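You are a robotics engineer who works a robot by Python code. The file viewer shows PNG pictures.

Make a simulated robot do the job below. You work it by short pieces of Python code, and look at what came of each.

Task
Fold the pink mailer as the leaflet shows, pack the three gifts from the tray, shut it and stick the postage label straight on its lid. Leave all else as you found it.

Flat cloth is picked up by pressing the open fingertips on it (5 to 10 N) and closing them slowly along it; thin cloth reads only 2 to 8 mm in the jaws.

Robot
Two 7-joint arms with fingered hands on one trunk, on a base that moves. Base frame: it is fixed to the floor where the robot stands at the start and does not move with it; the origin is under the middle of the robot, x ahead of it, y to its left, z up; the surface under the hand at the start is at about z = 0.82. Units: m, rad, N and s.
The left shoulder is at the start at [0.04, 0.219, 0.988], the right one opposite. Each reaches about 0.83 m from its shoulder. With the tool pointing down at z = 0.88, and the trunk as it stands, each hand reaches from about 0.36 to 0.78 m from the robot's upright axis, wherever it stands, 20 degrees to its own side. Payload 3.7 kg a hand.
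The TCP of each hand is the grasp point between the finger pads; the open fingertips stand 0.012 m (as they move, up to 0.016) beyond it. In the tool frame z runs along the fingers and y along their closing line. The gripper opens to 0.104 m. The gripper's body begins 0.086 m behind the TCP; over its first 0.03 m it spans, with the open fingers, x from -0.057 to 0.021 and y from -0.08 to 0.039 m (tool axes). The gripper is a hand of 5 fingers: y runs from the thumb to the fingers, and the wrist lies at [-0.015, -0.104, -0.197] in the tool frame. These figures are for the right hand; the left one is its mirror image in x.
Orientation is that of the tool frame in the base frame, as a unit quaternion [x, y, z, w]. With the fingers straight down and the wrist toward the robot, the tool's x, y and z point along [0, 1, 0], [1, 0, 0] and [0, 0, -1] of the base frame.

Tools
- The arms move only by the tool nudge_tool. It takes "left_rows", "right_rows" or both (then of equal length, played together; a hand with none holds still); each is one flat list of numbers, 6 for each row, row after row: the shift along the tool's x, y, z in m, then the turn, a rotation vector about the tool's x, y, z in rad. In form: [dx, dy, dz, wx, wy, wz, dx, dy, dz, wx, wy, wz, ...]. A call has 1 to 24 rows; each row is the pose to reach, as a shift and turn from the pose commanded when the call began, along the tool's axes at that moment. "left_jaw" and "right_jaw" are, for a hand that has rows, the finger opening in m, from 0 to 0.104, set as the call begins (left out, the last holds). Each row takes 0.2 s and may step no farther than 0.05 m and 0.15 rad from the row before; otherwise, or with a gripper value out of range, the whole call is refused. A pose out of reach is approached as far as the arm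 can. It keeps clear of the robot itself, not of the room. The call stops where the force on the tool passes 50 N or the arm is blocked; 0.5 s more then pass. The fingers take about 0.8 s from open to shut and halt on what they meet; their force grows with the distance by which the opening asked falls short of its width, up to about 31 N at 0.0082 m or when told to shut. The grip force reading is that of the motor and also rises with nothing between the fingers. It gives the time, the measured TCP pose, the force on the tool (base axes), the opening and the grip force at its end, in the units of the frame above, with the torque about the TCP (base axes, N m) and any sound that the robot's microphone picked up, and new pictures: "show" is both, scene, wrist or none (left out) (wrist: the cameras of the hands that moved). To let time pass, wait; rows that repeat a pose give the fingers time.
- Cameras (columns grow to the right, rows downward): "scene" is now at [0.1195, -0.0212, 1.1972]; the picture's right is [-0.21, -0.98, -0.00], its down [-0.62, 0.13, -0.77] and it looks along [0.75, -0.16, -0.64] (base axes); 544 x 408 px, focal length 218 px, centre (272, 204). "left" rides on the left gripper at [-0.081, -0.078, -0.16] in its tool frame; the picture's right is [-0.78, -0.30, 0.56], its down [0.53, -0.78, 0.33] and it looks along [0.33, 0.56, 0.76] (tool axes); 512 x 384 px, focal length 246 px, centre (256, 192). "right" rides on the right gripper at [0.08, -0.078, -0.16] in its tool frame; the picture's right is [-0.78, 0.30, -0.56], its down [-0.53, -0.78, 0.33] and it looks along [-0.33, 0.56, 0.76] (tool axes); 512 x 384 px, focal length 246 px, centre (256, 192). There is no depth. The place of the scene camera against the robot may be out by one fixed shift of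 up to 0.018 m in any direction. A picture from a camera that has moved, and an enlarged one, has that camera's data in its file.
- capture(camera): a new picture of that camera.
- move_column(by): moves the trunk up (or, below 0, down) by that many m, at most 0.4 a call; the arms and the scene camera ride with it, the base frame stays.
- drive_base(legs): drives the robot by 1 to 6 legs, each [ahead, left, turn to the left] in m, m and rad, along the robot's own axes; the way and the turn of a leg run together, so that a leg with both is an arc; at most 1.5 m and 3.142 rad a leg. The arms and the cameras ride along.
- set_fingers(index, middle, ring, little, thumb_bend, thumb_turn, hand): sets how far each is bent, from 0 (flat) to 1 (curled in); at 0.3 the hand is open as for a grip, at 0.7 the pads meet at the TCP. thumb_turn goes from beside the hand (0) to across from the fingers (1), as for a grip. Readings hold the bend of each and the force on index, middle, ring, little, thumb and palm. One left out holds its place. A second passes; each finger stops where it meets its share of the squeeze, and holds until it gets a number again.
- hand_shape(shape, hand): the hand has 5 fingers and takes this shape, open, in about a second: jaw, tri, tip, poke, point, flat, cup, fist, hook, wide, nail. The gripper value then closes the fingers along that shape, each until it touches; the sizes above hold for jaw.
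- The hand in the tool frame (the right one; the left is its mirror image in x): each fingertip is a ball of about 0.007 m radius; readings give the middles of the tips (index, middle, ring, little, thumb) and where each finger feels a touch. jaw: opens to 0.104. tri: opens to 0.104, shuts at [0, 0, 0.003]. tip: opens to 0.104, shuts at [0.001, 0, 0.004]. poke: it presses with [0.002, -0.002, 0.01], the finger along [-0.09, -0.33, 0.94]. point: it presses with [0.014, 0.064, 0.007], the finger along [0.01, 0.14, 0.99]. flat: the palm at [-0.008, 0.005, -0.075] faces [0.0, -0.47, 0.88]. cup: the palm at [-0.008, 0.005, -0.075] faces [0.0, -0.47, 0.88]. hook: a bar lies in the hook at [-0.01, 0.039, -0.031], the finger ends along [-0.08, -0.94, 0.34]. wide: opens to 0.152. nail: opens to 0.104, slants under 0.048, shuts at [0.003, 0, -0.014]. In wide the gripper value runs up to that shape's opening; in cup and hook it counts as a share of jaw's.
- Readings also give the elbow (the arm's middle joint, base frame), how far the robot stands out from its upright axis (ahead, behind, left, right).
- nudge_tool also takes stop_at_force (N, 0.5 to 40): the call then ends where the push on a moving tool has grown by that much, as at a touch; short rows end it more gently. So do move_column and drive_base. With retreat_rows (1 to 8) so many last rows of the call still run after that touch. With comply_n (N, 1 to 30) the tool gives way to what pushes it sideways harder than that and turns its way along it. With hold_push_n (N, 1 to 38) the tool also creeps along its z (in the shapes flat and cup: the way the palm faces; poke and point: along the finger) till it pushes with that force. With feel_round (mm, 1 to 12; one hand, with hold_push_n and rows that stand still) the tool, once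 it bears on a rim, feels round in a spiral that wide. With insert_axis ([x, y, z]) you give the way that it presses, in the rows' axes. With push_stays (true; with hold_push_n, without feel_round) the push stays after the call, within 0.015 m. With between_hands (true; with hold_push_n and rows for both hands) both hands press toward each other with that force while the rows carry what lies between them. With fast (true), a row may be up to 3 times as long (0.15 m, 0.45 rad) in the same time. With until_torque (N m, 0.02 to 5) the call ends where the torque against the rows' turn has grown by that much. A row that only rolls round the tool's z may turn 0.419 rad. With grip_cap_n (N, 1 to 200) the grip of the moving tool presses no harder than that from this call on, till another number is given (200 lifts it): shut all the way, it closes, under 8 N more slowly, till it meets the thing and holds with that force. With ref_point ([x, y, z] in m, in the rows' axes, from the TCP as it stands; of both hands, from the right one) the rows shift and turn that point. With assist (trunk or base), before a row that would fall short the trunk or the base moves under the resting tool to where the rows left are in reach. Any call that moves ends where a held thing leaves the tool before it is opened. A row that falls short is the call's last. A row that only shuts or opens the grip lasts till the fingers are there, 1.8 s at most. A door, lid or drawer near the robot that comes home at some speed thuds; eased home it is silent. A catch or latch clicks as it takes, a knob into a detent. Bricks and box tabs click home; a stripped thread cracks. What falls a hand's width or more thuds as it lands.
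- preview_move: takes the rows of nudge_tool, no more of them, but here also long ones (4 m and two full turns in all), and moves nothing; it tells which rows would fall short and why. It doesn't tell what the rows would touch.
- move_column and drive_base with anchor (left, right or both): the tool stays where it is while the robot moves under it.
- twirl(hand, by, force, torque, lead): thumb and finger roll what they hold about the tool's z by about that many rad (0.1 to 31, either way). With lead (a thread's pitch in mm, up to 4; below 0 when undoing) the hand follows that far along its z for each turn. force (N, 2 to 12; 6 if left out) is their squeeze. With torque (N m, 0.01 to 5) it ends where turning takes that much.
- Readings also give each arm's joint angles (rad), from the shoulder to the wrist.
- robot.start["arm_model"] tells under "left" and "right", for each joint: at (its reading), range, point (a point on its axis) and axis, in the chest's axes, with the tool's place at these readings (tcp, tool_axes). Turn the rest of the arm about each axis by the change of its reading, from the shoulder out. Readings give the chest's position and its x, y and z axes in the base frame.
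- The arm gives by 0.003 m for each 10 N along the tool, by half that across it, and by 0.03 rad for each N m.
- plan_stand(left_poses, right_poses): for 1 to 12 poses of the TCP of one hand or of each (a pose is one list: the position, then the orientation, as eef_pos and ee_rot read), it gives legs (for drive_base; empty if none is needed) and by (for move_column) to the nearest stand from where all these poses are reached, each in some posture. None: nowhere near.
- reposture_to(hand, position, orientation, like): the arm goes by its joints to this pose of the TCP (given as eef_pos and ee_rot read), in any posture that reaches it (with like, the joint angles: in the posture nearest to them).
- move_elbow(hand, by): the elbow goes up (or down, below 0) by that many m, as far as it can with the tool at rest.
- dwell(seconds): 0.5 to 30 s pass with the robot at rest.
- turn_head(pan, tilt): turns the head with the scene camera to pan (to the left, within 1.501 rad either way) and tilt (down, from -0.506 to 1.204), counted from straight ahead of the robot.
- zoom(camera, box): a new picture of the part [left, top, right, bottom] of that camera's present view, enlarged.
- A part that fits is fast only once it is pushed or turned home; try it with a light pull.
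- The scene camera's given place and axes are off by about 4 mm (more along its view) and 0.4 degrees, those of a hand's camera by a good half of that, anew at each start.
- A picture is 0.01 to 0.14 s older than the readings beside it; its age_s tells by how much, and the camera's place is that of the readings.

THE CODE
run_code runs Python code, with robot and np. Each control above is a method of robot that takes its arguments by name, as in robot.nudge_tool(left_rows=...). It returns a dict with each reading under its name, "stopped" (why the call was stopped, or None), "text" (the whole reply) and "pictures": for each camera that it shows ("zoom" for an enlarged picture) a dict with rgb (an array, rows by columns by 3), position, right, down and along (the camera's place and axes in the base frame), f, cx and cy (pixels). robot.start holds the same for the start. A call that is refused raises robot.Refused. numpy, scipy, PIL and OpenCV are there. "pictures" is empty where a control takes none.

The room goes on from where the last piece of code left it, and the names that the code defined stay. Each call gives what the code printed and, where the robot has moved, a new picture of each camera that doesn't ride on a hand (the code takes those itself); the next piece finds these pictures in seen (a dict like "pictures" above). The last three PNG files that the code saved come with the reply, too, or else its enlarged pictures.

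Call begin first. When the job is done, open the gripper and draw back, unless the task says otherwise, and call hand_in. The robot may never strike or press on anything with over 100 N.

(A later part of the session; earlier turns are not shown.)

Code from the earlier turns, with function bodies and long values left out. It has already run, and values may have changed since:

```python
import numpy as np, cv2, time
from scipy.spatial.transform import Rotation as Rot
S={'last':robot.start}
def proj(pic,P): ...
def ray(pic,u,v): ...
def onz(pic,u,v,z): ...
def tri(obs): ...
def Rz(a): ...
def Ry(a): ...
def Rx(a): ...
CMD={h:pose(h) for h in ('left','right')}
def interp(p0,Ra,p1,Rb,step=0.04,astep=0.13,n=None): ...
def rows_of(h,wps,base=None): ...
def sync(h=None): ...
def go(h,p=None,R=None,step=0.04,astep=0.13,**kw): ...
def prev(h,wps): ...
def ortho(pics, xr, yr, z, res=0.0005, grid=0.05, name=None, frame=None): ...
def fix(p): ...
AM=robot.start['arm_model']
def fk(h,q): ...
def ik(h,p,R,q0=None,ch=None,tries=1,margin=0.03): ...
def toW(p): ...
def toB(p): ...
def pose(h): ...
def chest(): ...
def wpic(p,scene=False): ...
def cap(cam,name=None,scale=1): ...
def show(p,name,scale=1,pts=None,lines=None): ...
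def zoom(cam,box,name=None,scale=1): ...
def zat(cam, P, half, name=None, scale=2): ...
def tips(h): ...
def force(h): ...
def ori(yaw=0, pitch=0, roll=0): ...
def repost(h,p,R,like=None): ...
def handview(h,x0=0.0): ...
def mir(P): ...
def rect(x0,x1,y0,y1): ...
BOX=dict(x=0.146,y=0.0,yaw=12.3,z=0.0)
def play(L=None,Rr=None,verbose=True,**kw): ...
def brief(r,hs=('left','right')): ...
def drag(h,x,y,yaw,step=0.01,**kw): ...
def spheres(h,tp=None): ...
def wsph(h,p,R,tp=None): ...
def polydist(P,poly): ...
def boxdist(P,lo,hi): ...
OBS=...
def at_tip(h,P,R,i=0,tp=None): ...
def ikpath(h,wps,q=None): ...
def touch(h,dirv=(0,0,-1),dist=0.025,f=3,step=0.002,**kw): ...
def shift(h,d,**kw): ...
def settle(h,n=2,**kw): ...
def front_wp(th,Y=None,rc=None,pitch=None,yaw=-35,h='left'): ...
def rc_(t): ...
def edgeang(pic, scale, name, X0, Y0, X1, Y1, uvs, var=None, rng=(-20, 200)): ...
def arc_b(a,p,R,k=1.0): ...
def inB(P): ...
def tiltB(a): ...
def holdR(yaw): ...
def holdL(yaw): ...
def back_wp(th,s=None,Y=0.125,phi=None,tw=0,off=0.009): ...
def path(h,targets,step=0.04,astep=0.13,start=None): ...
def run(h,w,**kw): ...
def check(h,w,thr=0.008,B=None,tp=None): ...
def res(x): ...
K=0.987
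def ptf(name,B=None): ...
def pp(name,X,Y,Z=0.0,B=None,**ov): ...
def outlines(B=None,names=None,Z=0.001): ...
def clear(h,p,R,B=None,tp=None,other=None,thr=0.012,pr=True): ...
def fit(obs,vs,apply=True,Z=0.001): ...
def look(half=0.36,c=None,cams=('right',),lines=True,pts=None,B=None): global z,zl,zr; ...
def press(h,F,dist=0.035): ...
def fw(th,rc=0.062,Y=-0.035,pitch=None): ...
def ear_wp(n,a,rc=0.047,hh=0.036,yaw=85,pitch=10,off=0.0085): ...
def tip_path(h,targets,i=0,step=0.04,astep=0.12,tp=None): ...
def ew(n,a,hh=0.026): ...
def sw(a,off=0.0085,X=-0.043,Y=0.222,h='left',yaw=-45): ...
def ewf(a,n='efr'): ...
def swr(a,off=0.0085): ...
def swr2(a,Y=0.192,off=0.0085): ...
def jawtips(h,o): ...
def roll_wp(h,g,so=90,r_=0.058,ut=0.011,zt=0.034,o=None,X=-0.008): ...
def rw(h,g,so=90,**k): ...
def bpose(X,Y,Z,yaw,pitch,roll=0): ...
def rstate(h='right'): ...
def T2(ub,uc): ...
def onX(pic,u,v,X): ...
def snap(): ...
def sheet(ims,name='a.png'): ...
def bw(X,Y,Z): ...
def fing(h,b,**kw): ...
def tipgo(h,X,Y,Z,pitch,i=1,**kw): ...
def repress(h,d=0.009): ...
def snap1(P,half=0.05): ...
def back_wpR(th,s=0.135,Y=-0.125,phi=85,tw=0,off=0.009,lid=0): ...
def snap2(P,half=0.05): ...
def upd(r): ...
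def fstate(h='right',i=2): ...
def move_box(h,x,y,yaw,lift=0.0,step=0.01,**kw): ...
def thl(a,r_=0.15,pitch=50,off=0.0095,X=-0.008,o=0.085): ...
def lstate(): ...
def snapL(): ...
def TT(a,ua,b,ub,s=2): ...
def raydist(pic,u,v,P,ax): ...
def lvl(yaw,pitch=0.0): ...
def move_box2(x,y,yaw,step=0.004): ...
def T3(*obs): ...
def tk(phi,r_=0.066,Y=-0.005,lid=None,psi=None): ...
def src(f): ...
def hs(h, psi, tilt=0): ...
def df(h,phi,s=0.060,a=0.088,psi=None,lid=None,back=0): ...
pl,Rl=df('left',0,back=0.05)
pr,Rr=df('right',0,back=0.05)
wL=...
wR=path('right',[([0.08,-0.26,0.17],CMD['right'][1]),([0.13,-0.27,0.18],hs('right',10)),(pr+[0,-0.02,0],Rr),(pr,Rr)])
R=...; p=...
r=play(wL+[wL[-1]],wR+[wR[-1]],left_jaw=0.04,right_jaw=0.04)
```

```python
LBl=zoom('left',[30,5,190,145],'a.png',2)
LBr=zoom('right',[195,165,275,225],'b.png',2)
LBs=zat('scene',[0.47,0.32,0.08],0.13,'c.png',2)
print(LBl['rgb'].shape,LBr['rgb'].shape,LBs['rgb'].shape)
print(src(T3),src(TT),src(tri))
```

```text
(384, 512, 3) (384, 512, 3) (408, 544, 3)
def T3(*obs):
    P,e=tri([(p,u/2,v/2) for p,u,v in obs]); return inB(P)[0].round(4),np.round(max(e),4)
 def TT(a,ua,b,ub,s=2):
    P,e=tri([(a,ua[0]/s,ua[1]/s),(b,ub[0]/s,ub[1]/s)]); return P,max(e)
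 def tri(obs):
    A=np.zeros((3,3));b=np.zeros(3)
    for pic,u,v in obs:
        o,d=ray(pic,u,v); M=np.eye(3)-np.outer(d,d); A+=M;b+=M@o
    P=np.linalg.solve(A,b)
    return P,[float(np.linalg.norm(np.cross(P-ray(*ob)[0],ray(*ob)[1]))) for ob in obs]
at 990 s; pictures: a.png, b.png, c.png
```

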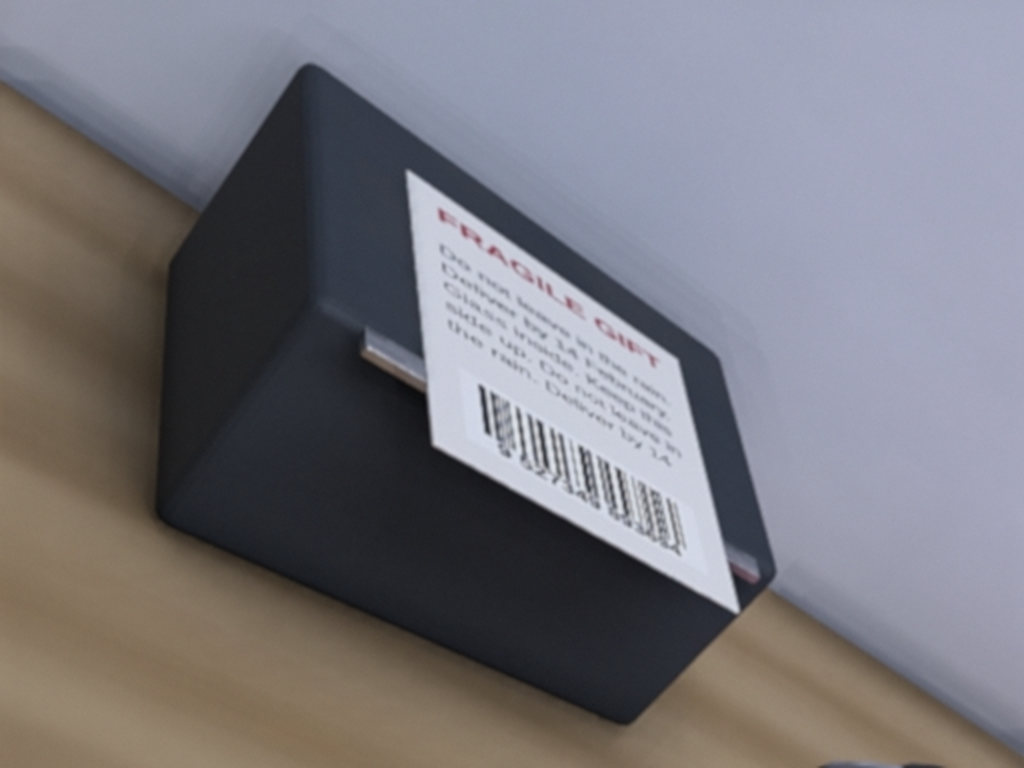

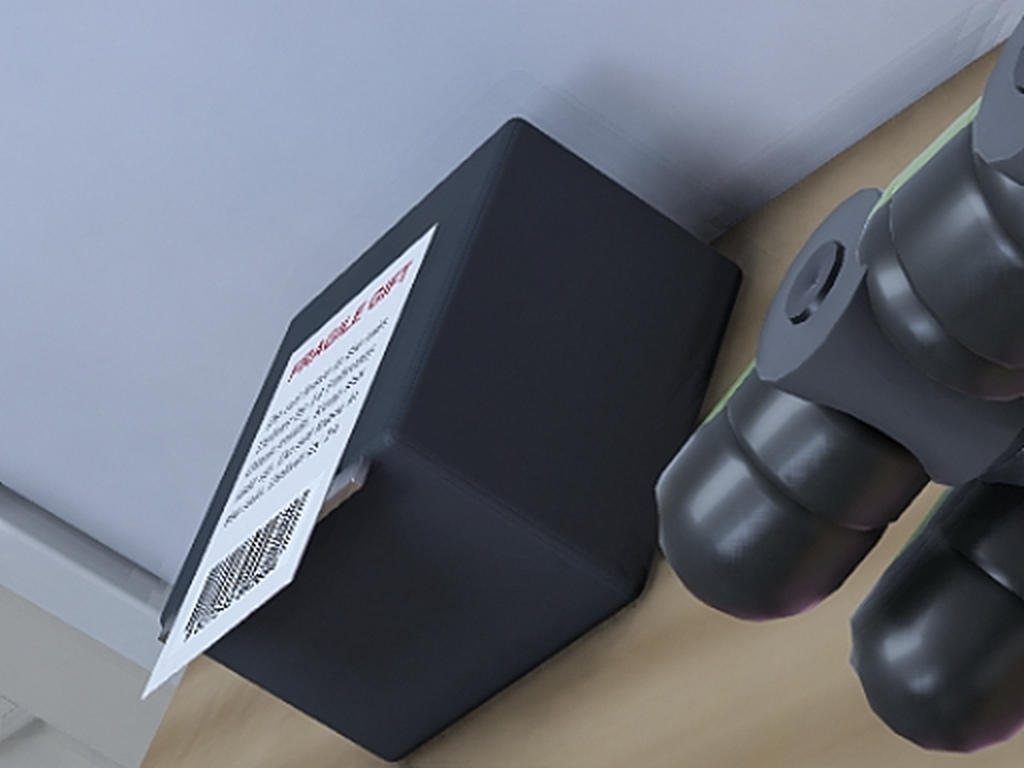

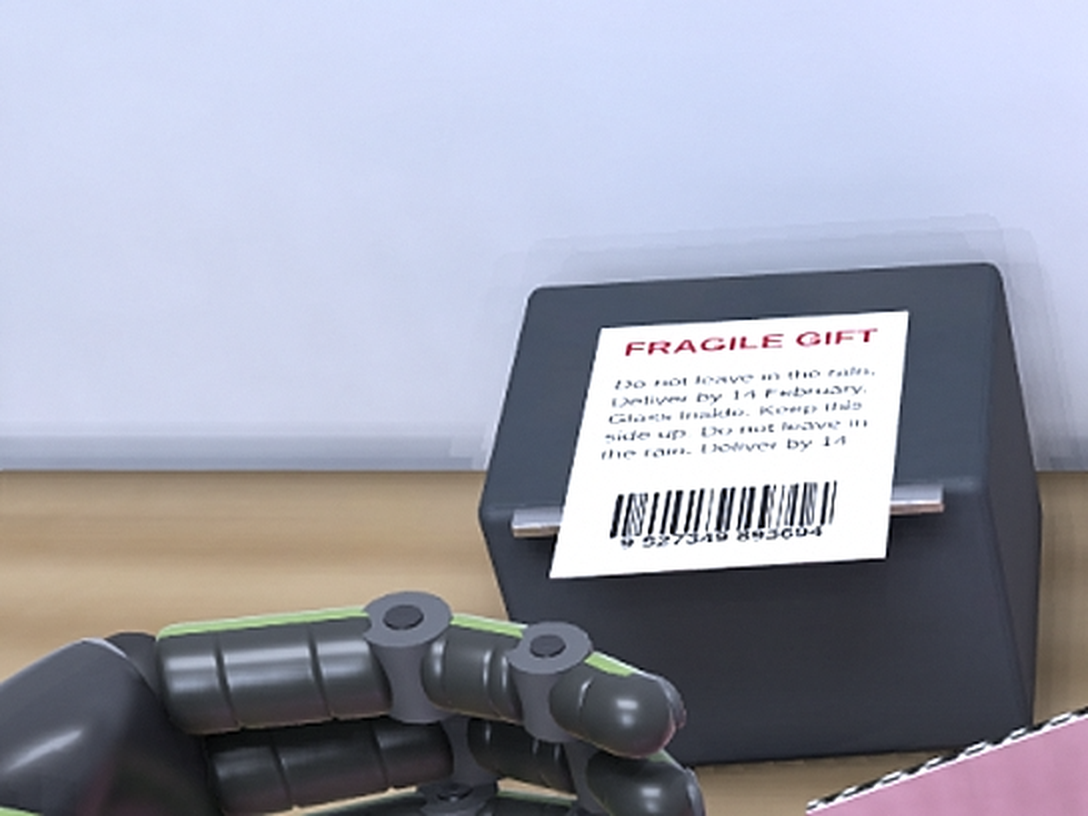

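```python
LC={}
for n,a,b,c in [('FL',(406,170),(292,353),(602,328)),('FR',(677,357),(437,223),(908,311)),('NR',(739,613),(293,581),(886,557)),('NL',(432,445),(141,699),(551,577))]:
    P,e=tri([(LBl,a[0]/2,a[1]/2),(LBr,b[0]/2,b[1]/2),(LBs,c[0]/2,c[1]/2)]); LC[n]=P; print(n,P.round(4),np.round(e,4), TT(LBl,a,LBr,b))
print('w',np.linalg.norm(LC['FL']-LC['FR']),np.linalg.norm(LC['NL']-LC['NR']),'l',np.linalg.norm(LC['FL']-LC['NL']),np.linalg.norm(LC['FR']-LC['NR']))
wL=path('left',[df('left',0,s=0.058)],step=0.012); wR=path('right',[df('right',0,s=0.058)],step=0.012)
r=play(wL+[wL[-1]],wR+[wR[-1]])
print(tips('left').round(4)); print(tips('right').round(4))
look(0.3,cams=('left','right'))
```

```text
FL [0.5191 0.3197 0.0747] [0.001  0.0004 0.0012] (array([0.5192, 0.3205, 0.0749]), 0.0002983250363729811)
FR [0.5286 0.2449 0.0748] [0.0013 0.0005 0.0014] (array([0.5288, 0.2458, 0.0752]), 0.0006197590963429448)
NR [0.4163 0.2312 0.074 ] [0.0012 0.0006 0.0011] (array([0.4164, 0.2319, 0.0744]), 0.0006826062064014219)
NL [0.4066 0.3063 0.0743] [0.001  0.0005 0.0012] (array([0.4066, 0.3071, 0.0747]), 0.00032734519834194345)
w 0.07534809938755448 0.07575754943077116 l 0.11331030974937548 0.11314826442897219
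t=991.3 stop=
 left p=[0.1716 0.169  0.1715] F=[ 0.   0.1 -0.3] open=0.0399 ff=[0.0, 0.0, 0.0, 0.0, 0.0, 0.0] idx=[0.1992 0.1652 0.1769]
 right p=[ 0.1727 -0.1771  0.1737] F=[-0.3  0.1  0.7] open=0.0394 ff=[0.0, 0.0, 0.0, 0.1, 0.1, 0.1] idx=[ 0.1999 -0.1729  0.1794]
[[0.1992 0.1652 0.1769]
 [0.1981 0.1653 0.1606]
 [0.1994 0.1694 0.1424]
 [0.2018 0.1808 0.1288]
 [0.1434 0.1664 0.1718]]
[[ 0.1999 -0.1729  0.1794]
 [ 0.1996 -0.1732  0.1633]
 [ 0.2002 -0.1761  0.1466]
 [ 0.203  -0.1884  0.1306]
 [ 0.1448 -0.1737  0.1734]]
at 991 s; pictures: scene, a.png, b.png, c.png
```

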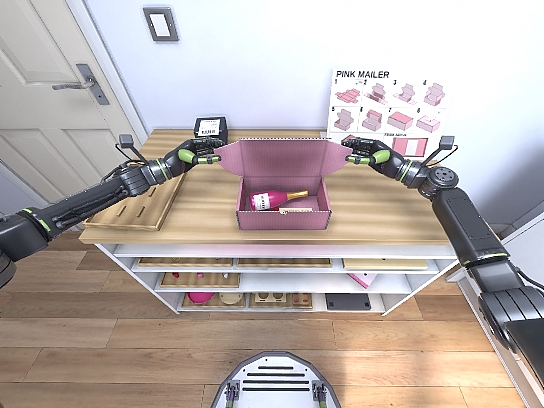

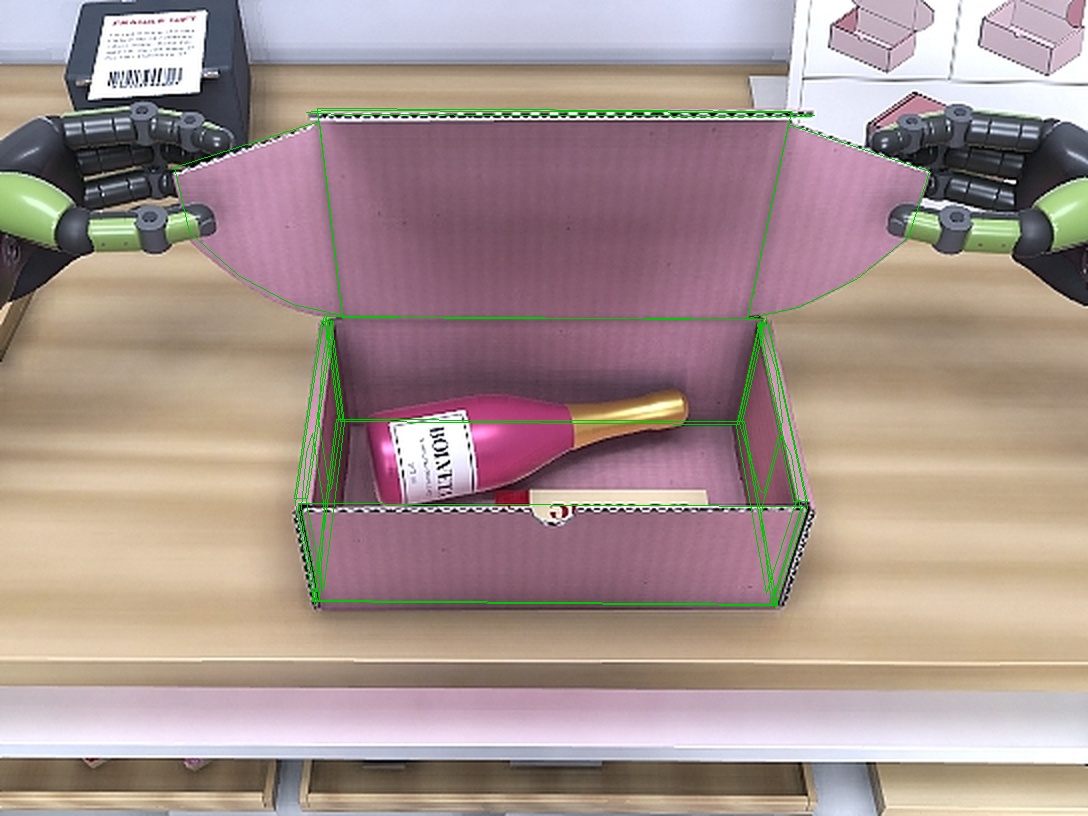

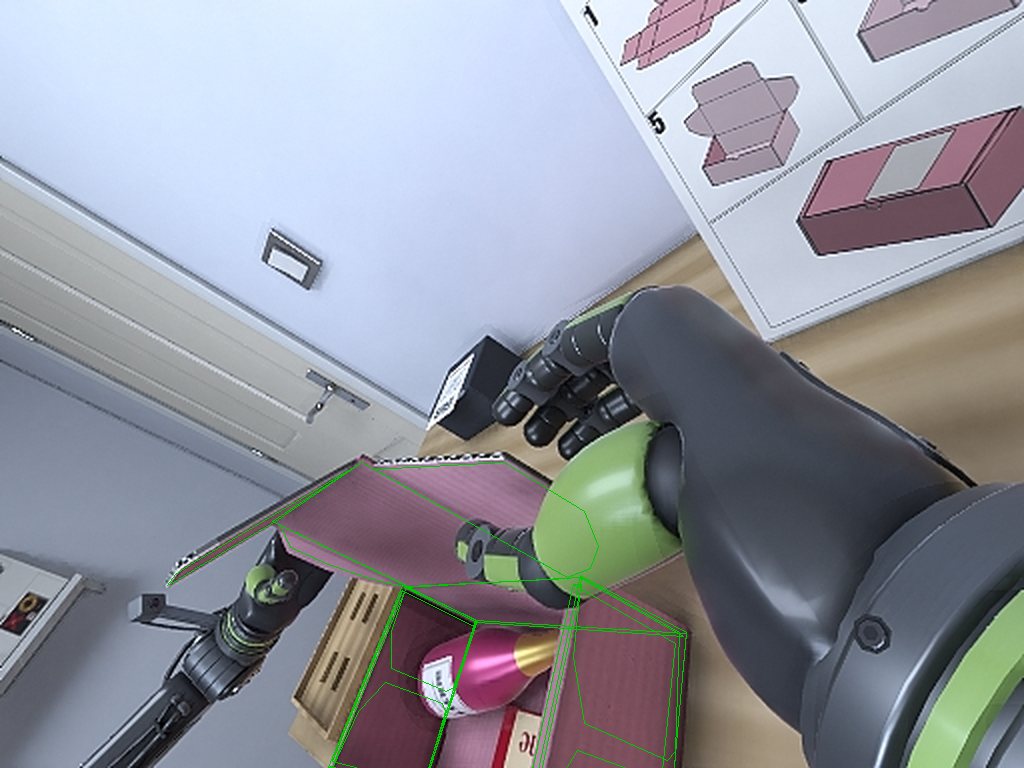

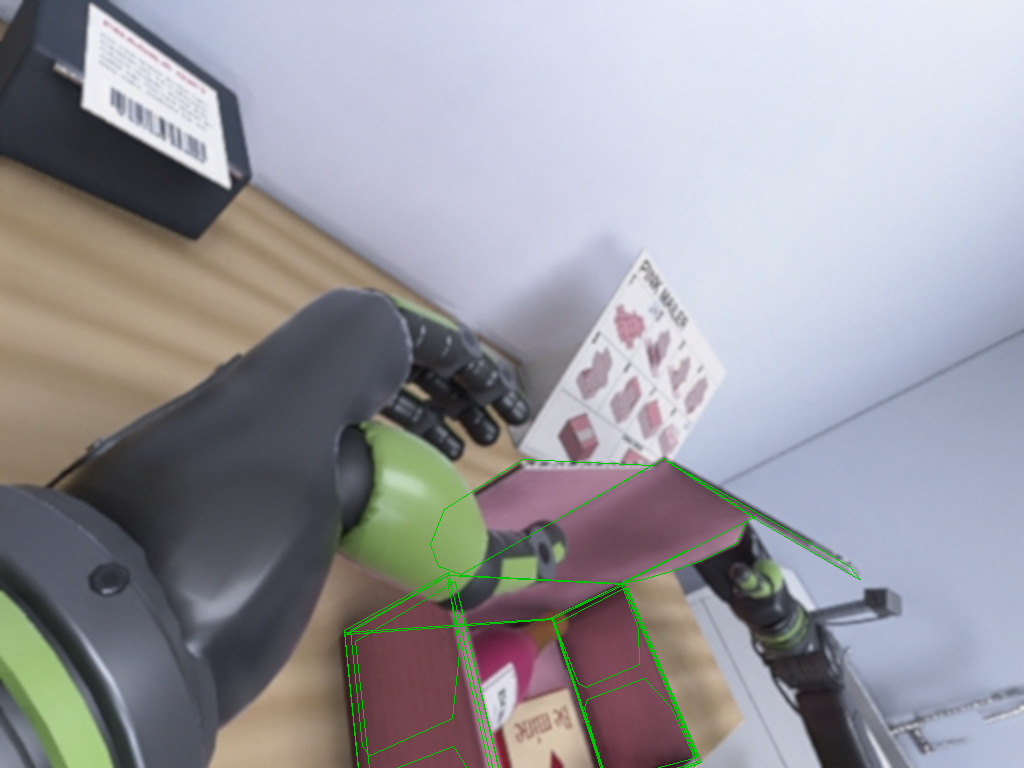

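```python
OBS['disp']=([0.425,0.21,0],[0.56,0.355,0.075])
r=play([CMD['left']]*6,[CMD['right']]*6,left_jaw=0.0,right_jaw=0.0,grip_cap_n=12)
def dfw(phis,**k): return [df('left',a,s=0.058,**k) for a in phis],[df('right',a,s=0.058,**k) for a in phis]
if not r['bad']:
    a,b=dfw([3,6,10,14,18,22,26,30,30]); r=play(a,b)
look(0.3,cams=('left','right'),B=dict(BOX,dl=30,dr=30))
```

```text
t=994.5 stop=
 left p=[0.1719 0.1693 0.1718] F=[1.  0.5 0.3] open=0.0000 ff=[6.7, 2.8, 2.6, 0.0, 11.5, 0.1] idx=[0.173  0.1657 0.1767]
 right p=[ 0.1729 -0.1776  0.1738] F=[ 1.1 -0.1  0.7] open=0.0001 ff=[5.8, 5.5, 2.2, 0.1, 12.8, 0.0] idx=[ 0.1793 -0.1733  0.1801]
t=996.7 stop=
 left p=[0.14   0.1632 0.1727] F=[0.1 3.7 2.7] open=0.0000 ff=[6.9, 3.3, 4.0, 0.0, 12.4, 0.0] idx=[0.1446 0.1607 0.1794]
 right p=[ 0.1421 -0.172   0.1741] F=[ 0.3 -3.7 -0.5] open=0.0001 ff=[6.3, 6.1, 2.6, 0.0, 12.6, 0.0] idx=[ 0.1496 -0.1705  0.1804]
at 997 s; pictures: scene, a.png, b.png, c.png
```

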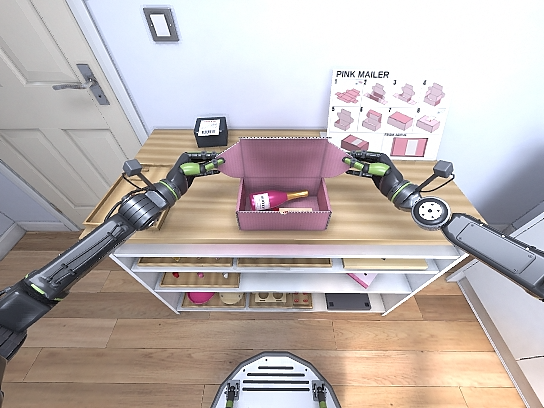

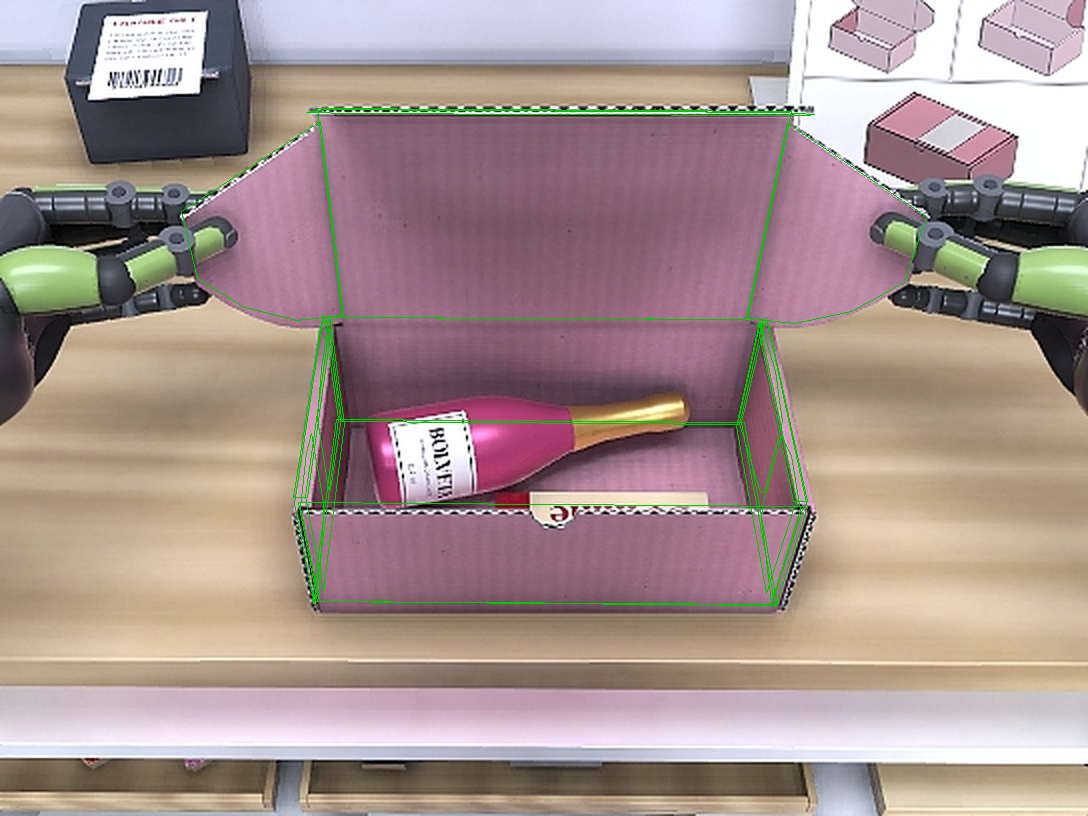

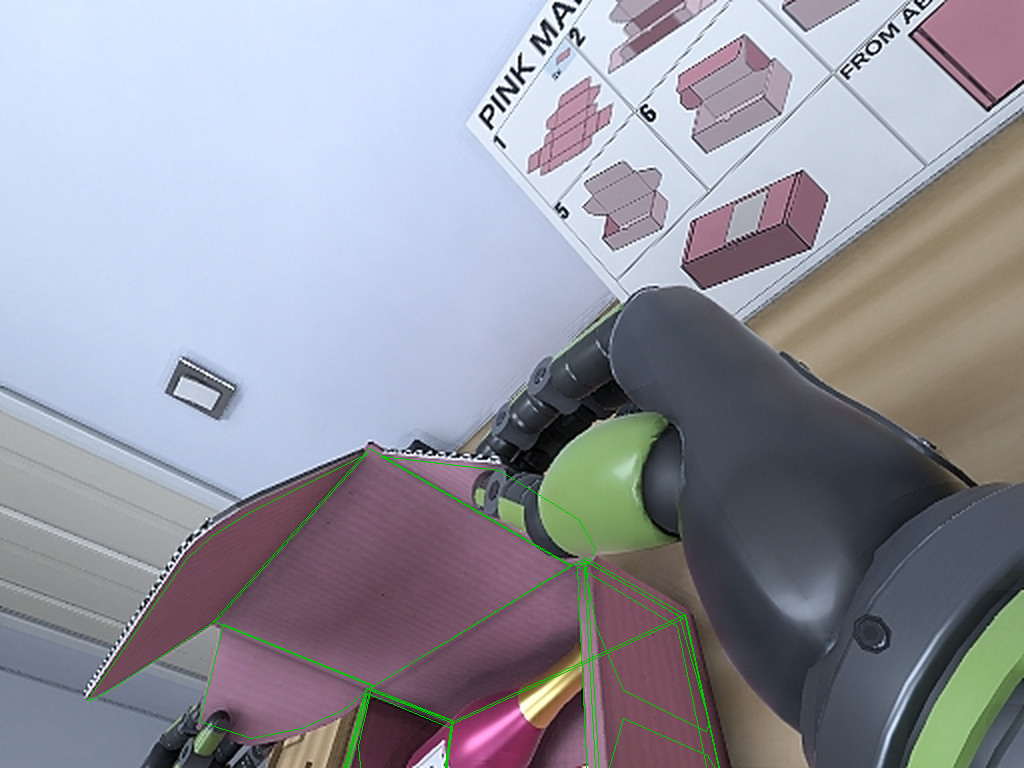

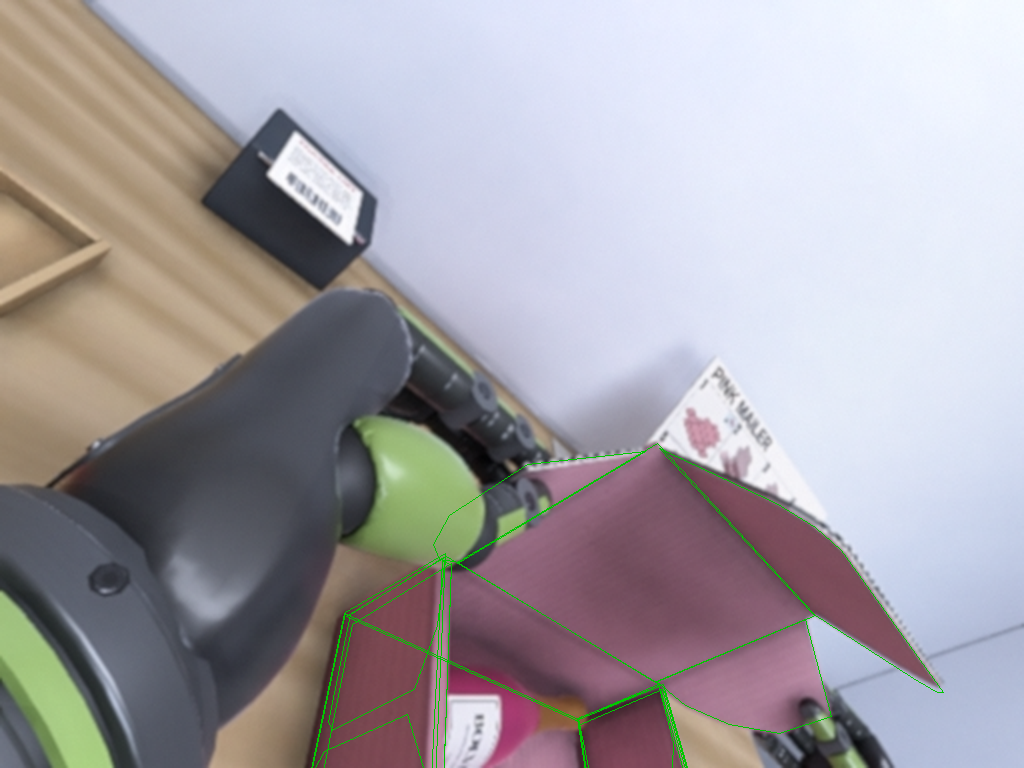

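```python
a,b=dfw([34,38,42,46,50,54,58,62,62]); r=play(a,b)
if not r['bad'] and max(np.linalg.norm(force('left')),np.linalg.norm(force('right')))<9:
    a,b=dfw([66,70,74,78,82,86,86]); r=play(a,b)
print(r['left_joint angles'],r['right_joint angles'])
look(0.3,cams=('left','right'),B=dict(BOX,dl=86,dr=86))
```

```text
t=998.7 stop=
 left p=[0.1151 0.1366 0.1738] F=[-0.3  3.6  1.9] open=0.0000 ff=[8.5, 3.3, 3.5, 0.0, 12.4, 0.0] idx=[0.1203 0.1361 0.1805]
 right p=[ 0.1179 -0.1485  0.1738] F=[-1.1 -3.7  1.7] open=0.0001 ff=[6.1, 7.3, 2.7, 0.0, 13.6, 0.0] idx=[ 0.1241 -0.1497  0.1798]
t=1000.3 stop=
 left p=[0.1073 0.1141 0.1749] F=[0.  4.7 0. ] open=0.0000 ff=[9.8, 4.3, 3.8, 0.0, 13.5, 0.0] idx=[0.1123 0.1153 0.1816]
 right p=[ 0.1105 -0.1251  0.1739] F=[-1.7 -4.6  0.6] open=0.0001 ff=[6.2, 9.2, 2.3, 0.1, 13.6, 0.0] idx=[ 0.1161 -0.1281  0.1799]
[0.101, -0.024, -0.403, 2.046, -0.876, -0.806, 2.274] [0.827, 0.682, -1.332, 2.077, 2.532, 1.506, -0.044]
at 1000 s; pictures: scene, a.png, b.png, c.png
```

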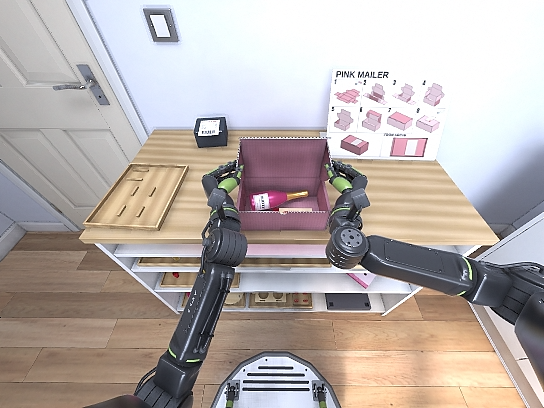

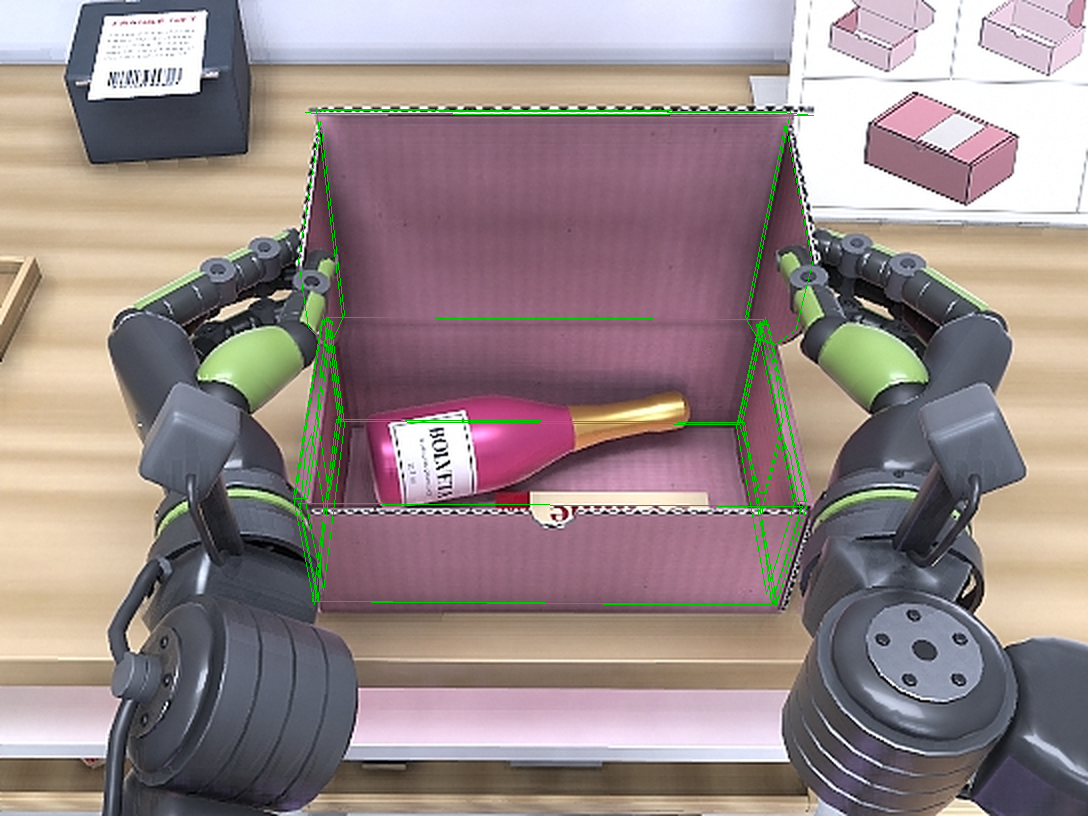

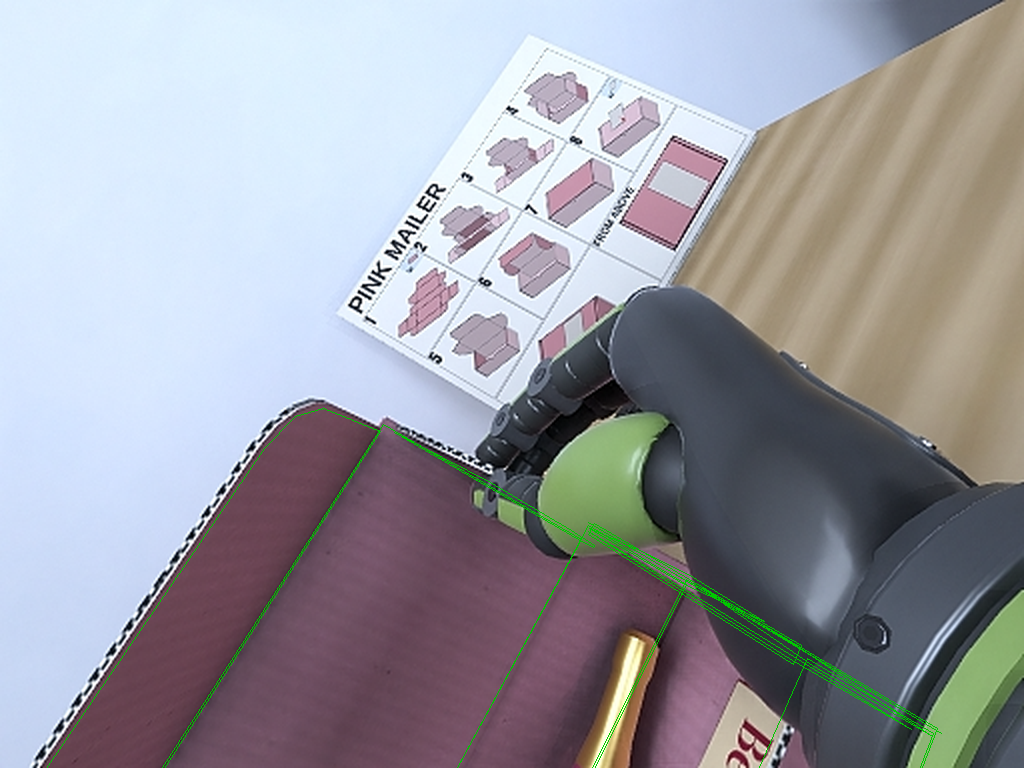

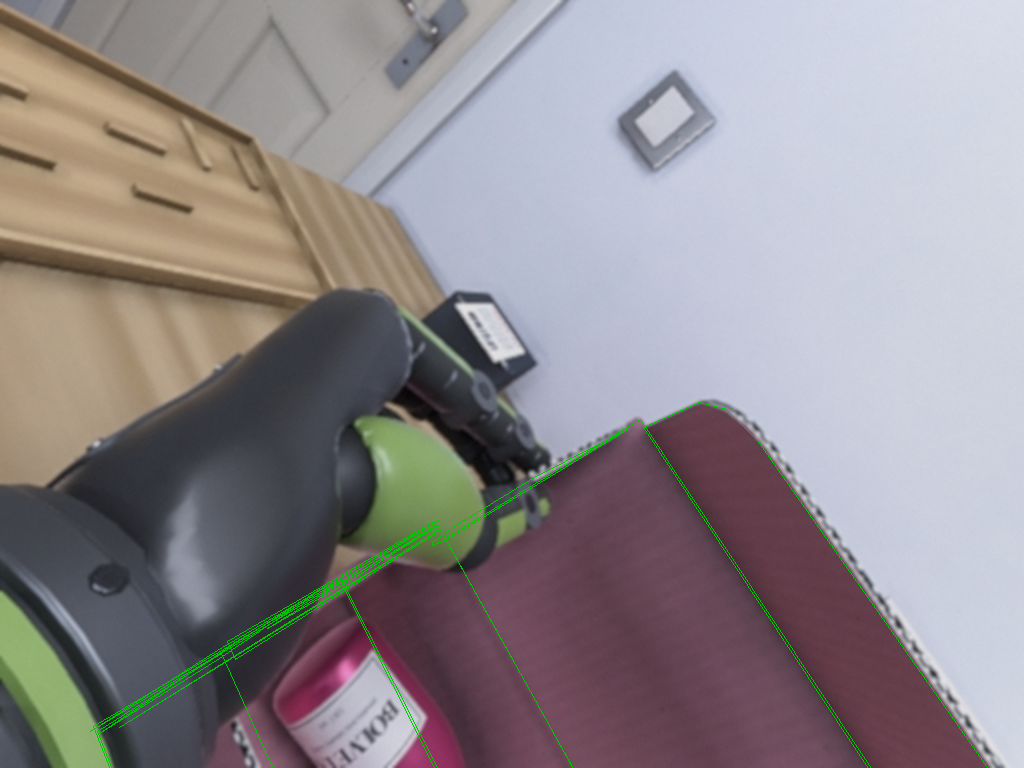

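```python
wl=[df('left',a,s=0.058,psi=p) for a,p in zip([89,92,95,95],[65,66,66,66])]
wr=[df('right',a,s=0.058,psi=p) for a,p in zip([90,94,97,97],[65,66,66,66])]
r=play(wl,wr)
print({k:v for k,v in r.items() if 'bend' in k or 'finger' in k and 'tips' not in k})
for h in ('left','right'):
    r=upd(robot.set_fingers(hand=h,ring=0.42,little=0.42)); brief(r,[h]); print(inB(tips(h)).round(4))
print({k:v for k,v in r.items() if 'bend' in k or 'finger' in k and 'tips' not in k})
z=zat('scene',bw(0.02,0,0.12),0.17); show(z,'a.png',2,lines=outlines(dict(BOX,dl=94,dr=94)))
```

```text
t=1001.3 stop=
 left p=[0.1087 0.1078 0.1735] F=[ 0.1  7.9 -0.9] open=0.0000 ff=[11.9, 7.8, 4.5, 0.1, 16.1, 0.0] idx=[0.1137 0.1092 0.1802]
 right p=[ 0.1122 -0.1164  0.1737] F=[-1.  -8.2  3.1] open=0.0001 ff=[5.5, 15.3, 4.1, 0.0, 16.2, 0.0] idx=[ 0.1176 -0.1216  0.1803]
{'left_bend': [0.7, 0.71, 0.71, 0.72, 0.68, 1.0], 'left_finger forces': [11.9, 7.8, 4.5, 0.1, 16.1, 0.0], 'right_bend': [0.71, 0.69, 0.71, 0.72, 0.7, 1.0], 'right_finger forces': [5.5, 15.3, 4.1, 0.0, 16.2, 0.0]}
t=1002.6 stop=
 left p=[0.1079 0.1068 0.1734] F=[-0.6  6.3  0.1] open=0.0016 ff=[10.2, 8.8, 0.0, 0.1, 12.8, 0.1] idx=[0.1154 0.1089 0.1788]
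[[0.0116 0.1133 0.1773]
 [0.0094 0.1141 0.1616]
 [0.0131 0.1251 0.1425]
 [0.0028 0.1332 0.1232]
 [0.0021 0.1006 0.1717]]
t=1003.6 stop=
 right p=[ 0.1116 -0.1133  0.174 ] F=[-0.3 -6.7  0.8] open=0.0001 ff=[8.2, 8.5, 0.0, 0.0, 10.9, 0.0] idx=[ 0.1179 -0.1183  0.1798]
[[ 0.0143 -0.1139  0.1783]
 [ 0.0162 -0.1157  0.1609]
 [ 0.0178 -0.1254  0.146 ]
 [ 0.0066 -0.1282  0.1237]
 [ 0.0078 -0.1016  0.1726]]
{'left_bend': [0.68, 0.7, 0.61, 0.58, 0.68, 1.0], 'left_finger forces': [10.1, 8.3, 0.1, 0.0, 12.4, 0.0], 'right_bend': [0.7, 0.67, 0.6, 0.59, 0.7, 1.0], 'right_finger forces': [8.2, 8.5, 0.0, 0.0, 10.9, 0.0]}
at 1004 s; pictures: scene, a.png
```

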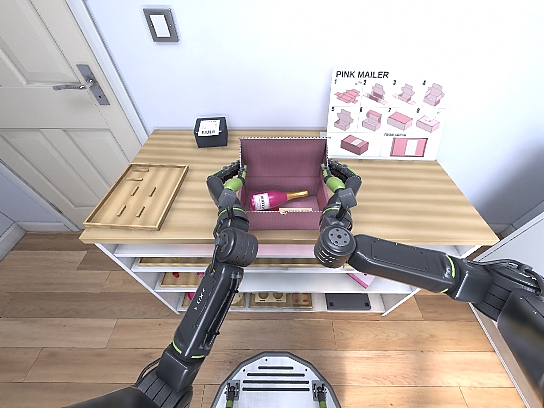

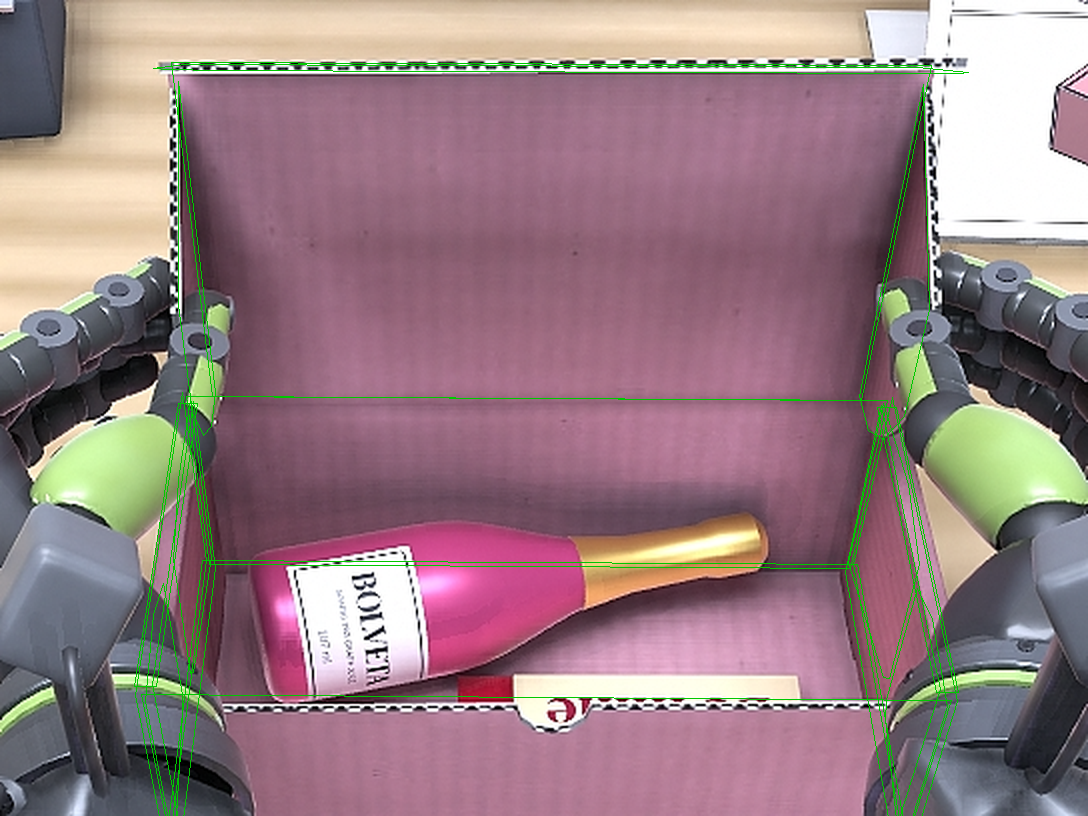

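```python
r=upd(robot.dwell(seconds=1.0)); print({k:v for k,v in r.items() if 'bend' in k or 'finger' in k and 'tips' not in k})
for h in ('left','right'): print(inB(tips(h)).round(4), inB(pose(h)[0]).round(4), inB(CMD[h][0]).round(4))
BOX['x']=0.1022
H0=pp('lid',0.151,0,0); print(H0)
def rotlid(h,th,p0,R0,piv):
    # the pinch point swings about the lid hinge, the hand keeps its orientation
    P=p0+R0@np.array([0,0,0.004]); ax=Rz(BOX['yaw'])@np.array([0,-1.,0])
    Q=Rot.from_rotvec(ax*np.radians(th)).as_matrix()
    return Q@(P-piv)+piv-R0@np.array([0,0,0.004]),R0
G0={h:CMD[h] for h in ('left','right')}
for th in (10,20,30,36,42):
    for h in ('left','right'):
        p,R=rotlid(h,th,*G0[h],H0)
        print(th,h,inB(p).round(3),clear(h,p,R,B=dict(BOX,lid=th,dl=93,dr=93),thr=0.008,pr=False))
for h in ('left','right'):
    print(robot.preview_move(**{h+'_rows':rows_of(h,[rotlid(h,th,*G0[h],H0) for th in range(4,45,4)])})['text'].split('\n')[0])
```

```text
{'left_bend': [0.68, 0.7, 0.61, 0.58, 0.68, 1.0], 'left_finger forces': [10.1, 8.3, 0.1, 0.0, 12.5, 0.0], 'right_bend': [0.7, 0.67, 0.59, 0.58, 0.71, 1.0], 'right_finger forces': [8.1, 8.6, 0.0, 0.0, 11.1, 0.0]}
[[0.0119 0.1135 0.1774]
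 [0.0097 0.1143 0.1617]
 [0.0133 0.1253 0.1426]
 [0.003  0.1334 0.1233]
 [0.0023 0.1007 0.1718]] [[0.0044 0.1114 0.172 ]] [[0.0078 0.1081 0.1713]]
[[ 0.0155 -0.1137  0.1792]
 [ 0.0162 -0.1156  0.1608]
 [ 0.0184 -0.1276  0.1467]
 [ 0.0082 -0.131   0.1236]
 [ 0.0084 -0.1024  0.1737]] [[ 0.008  -0.1088  0.1724]] [[ 0.008  -0.1061  0.1713]]
[ 0.1701 -0.0044  0.0839]
10 left [[-0.005  0.108  0.16 ]] dl:indextip -7
10 right [[-0.005 -0.106  0.16 ]] dr:indextip -7
20 left [[-0.018  0.108  0.147]] dl:indextip -7 sol:littletip 8 spl:littletip 8
20 right [[-0.018 -0.106  0.147]] dr:indextip -7 sor:littletip 8 spr:littletip 8
30 left [[-0.028  0.108  0.132]] efl:littletip 1 dl:indextip -7 sol:littletip -2 spl:littletip -2 sil:littletip 5
30 right [[-0.028 -0.106  0.132]] efr:littletip 0 dr:indextip -7 sor:littletip -3 spr:littletip -3 sir:littletip 4
36 left [[-0.032  0.108  0.122]] efl:littletip -1 dl:indextip -7 sol:littletip -2 spl:ringtip 1 sil:ringtip 2
36 right [[-0.032 -0.106  0.122]] efr:littletip -2 dr:indextip -7 sor:littletip -3 spr:littletip 3 sir:littletip 4
42 left [[-0.036  0.108  0.112]] efl:ringtip -3 dl:indextip -7 sol:ringtip -7 spl:ringtip -7 sil:ringtip -3
42 right [[-0.036 -0.106  0.112]] efr:littletip -2 dr:indextip -7 sor:ringtip -5 spr:ringtip -5 sir:ringtip 0
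every row is in reach
every row is in reach
at 1005 s; pictures: scene
```

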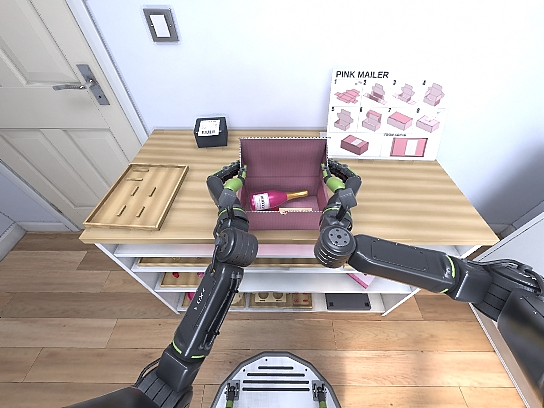

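```python
for h in ('left','right'):
    r=upd(robot.set_fingers(hand=h,ring=0.1,little=0.1)); brief(r,[h]); print(inB(tips(h)).round(4))
    print([l for l in r['text'].split('\n') if not any(l.startswith(k) for k in ('t:','left_','right_','trunk travel','robot x','stands out','chest ','head pan'))])
print({k:v for k,v in r.items() if 'bend' in k or 'finger' in k and 'tips' not in k})
```

```text
t=1005.8 stop=
 left p=[0.1083 0.1066 0.1735] F=[-0.4  5.3 -0.8] open=0.0016 ff=[10.4, 6.4, 0.0, 0.1, 11.5, 0.0] idx=[0.1158 0.1087 0.1789]
[[0.0135 0.1131 0.1774]
 [0.0122 0.1146 0.161 ]
 [0.0261 0.1443 0.1439]
 [0.0114 0.1518 0.1266]
 [0.004  0.1003 0.1718]]
[]
t=1007.0 stop=
 right p=[ 0.1132 -0.1154  0.1732] F=[-0.5 -4.7  0.9] open=0.0001 ff=[8.8, 5.5, 0.1, 0.0, 9.5, 0.0] idx=[ 0.1208 -0.1205  0.1806]
[[ 0.0186 -0.116   0.1791]
 [ 0.0209 -0.1178  0.1601]
 [ 0.0322 -0.1504  0.1426]
 [ 0.0152 -0.1501  0.1272]
 [ 0.0119 -0.1051  0.1737]]
[]
{'left_bend': [0.67, 0.7, 0.42, 0.46, 0.67, 1.0], 'left_finger forces': [10.3, 5.9, 0.0, 0.0, 11.4, 0.0], 'right_bend': [0.68, 0.66, 0.4, 0.46, 0.74, 1.0], 'right_finger forces': [8.8, 5.5, 0.1, 0.0, 9.5, 0.0]}
at 1007 s; pictures: scene
```

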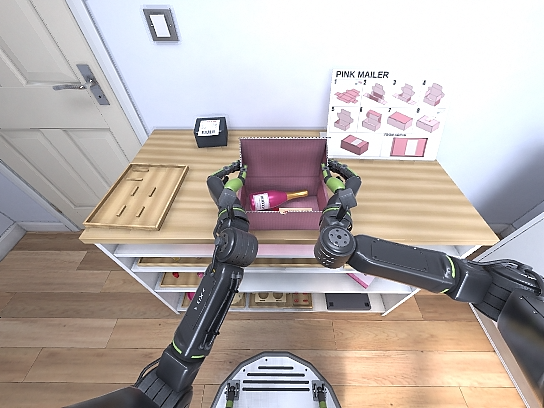

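```python
G0={h:CMD[h] for h in ('left','right')}
G0['right']=(G0['right'][0]+[0,0.003,0],G0['right'][1])
def lidw(ths): return [rotlid('left',t,*G0['left'],H0) for t in ths],[rotlid('right',t,*G0['right'],H0) for t in ths]
a,b=lidw([0,2,4,6,8,10,12,14,16,16]); r=play(a,b)
for h in ('left','right'): print(inB(tips(h)[[0,1,4]]).round(4))
z=zat('scene',bw(0.0,0,0.11),0.17); show(z,'a.png',2,lines=outlines(dict(BOX,dl=94,dr=94,lid=16)))
zr=cap('right'); show(zr,'b.png',2); zl=cap('left'); show(zl,'c.png',2)
```

```text
t=1009.3 stop=
 left p=[0.0851 0.1049 0.1566] F=[0.6 4.2 3.5] open=0.0020 ff=[12.3, 2.2, 0.0, 0.1, 10.6, 0.0] idx=[0.0913 0.1061 0.1639]
 right p=[ 0.088  -0.1106  0.1573] F=[ 0.1 -3.9  3. ] open=0.0017 ff=[9.4, 4.7, 0.0, 0.1, 9.4, 0.0] idx=[ 0.0969 -0.1177  0.1637]
[[-0.0109  0.1105  0.1624]
 [-0.0096  0.1129  0.1446]
 [-0.0193  0.0976  0.154 ]]
[[-0.0053 -0.1133  0.1622]
 [-0.0046 -0.1132  0.1441]
 [-0.0145 -0.1     0.1561]]
at 1009 s; pictures: scene, a.png, b.png, c.png
```

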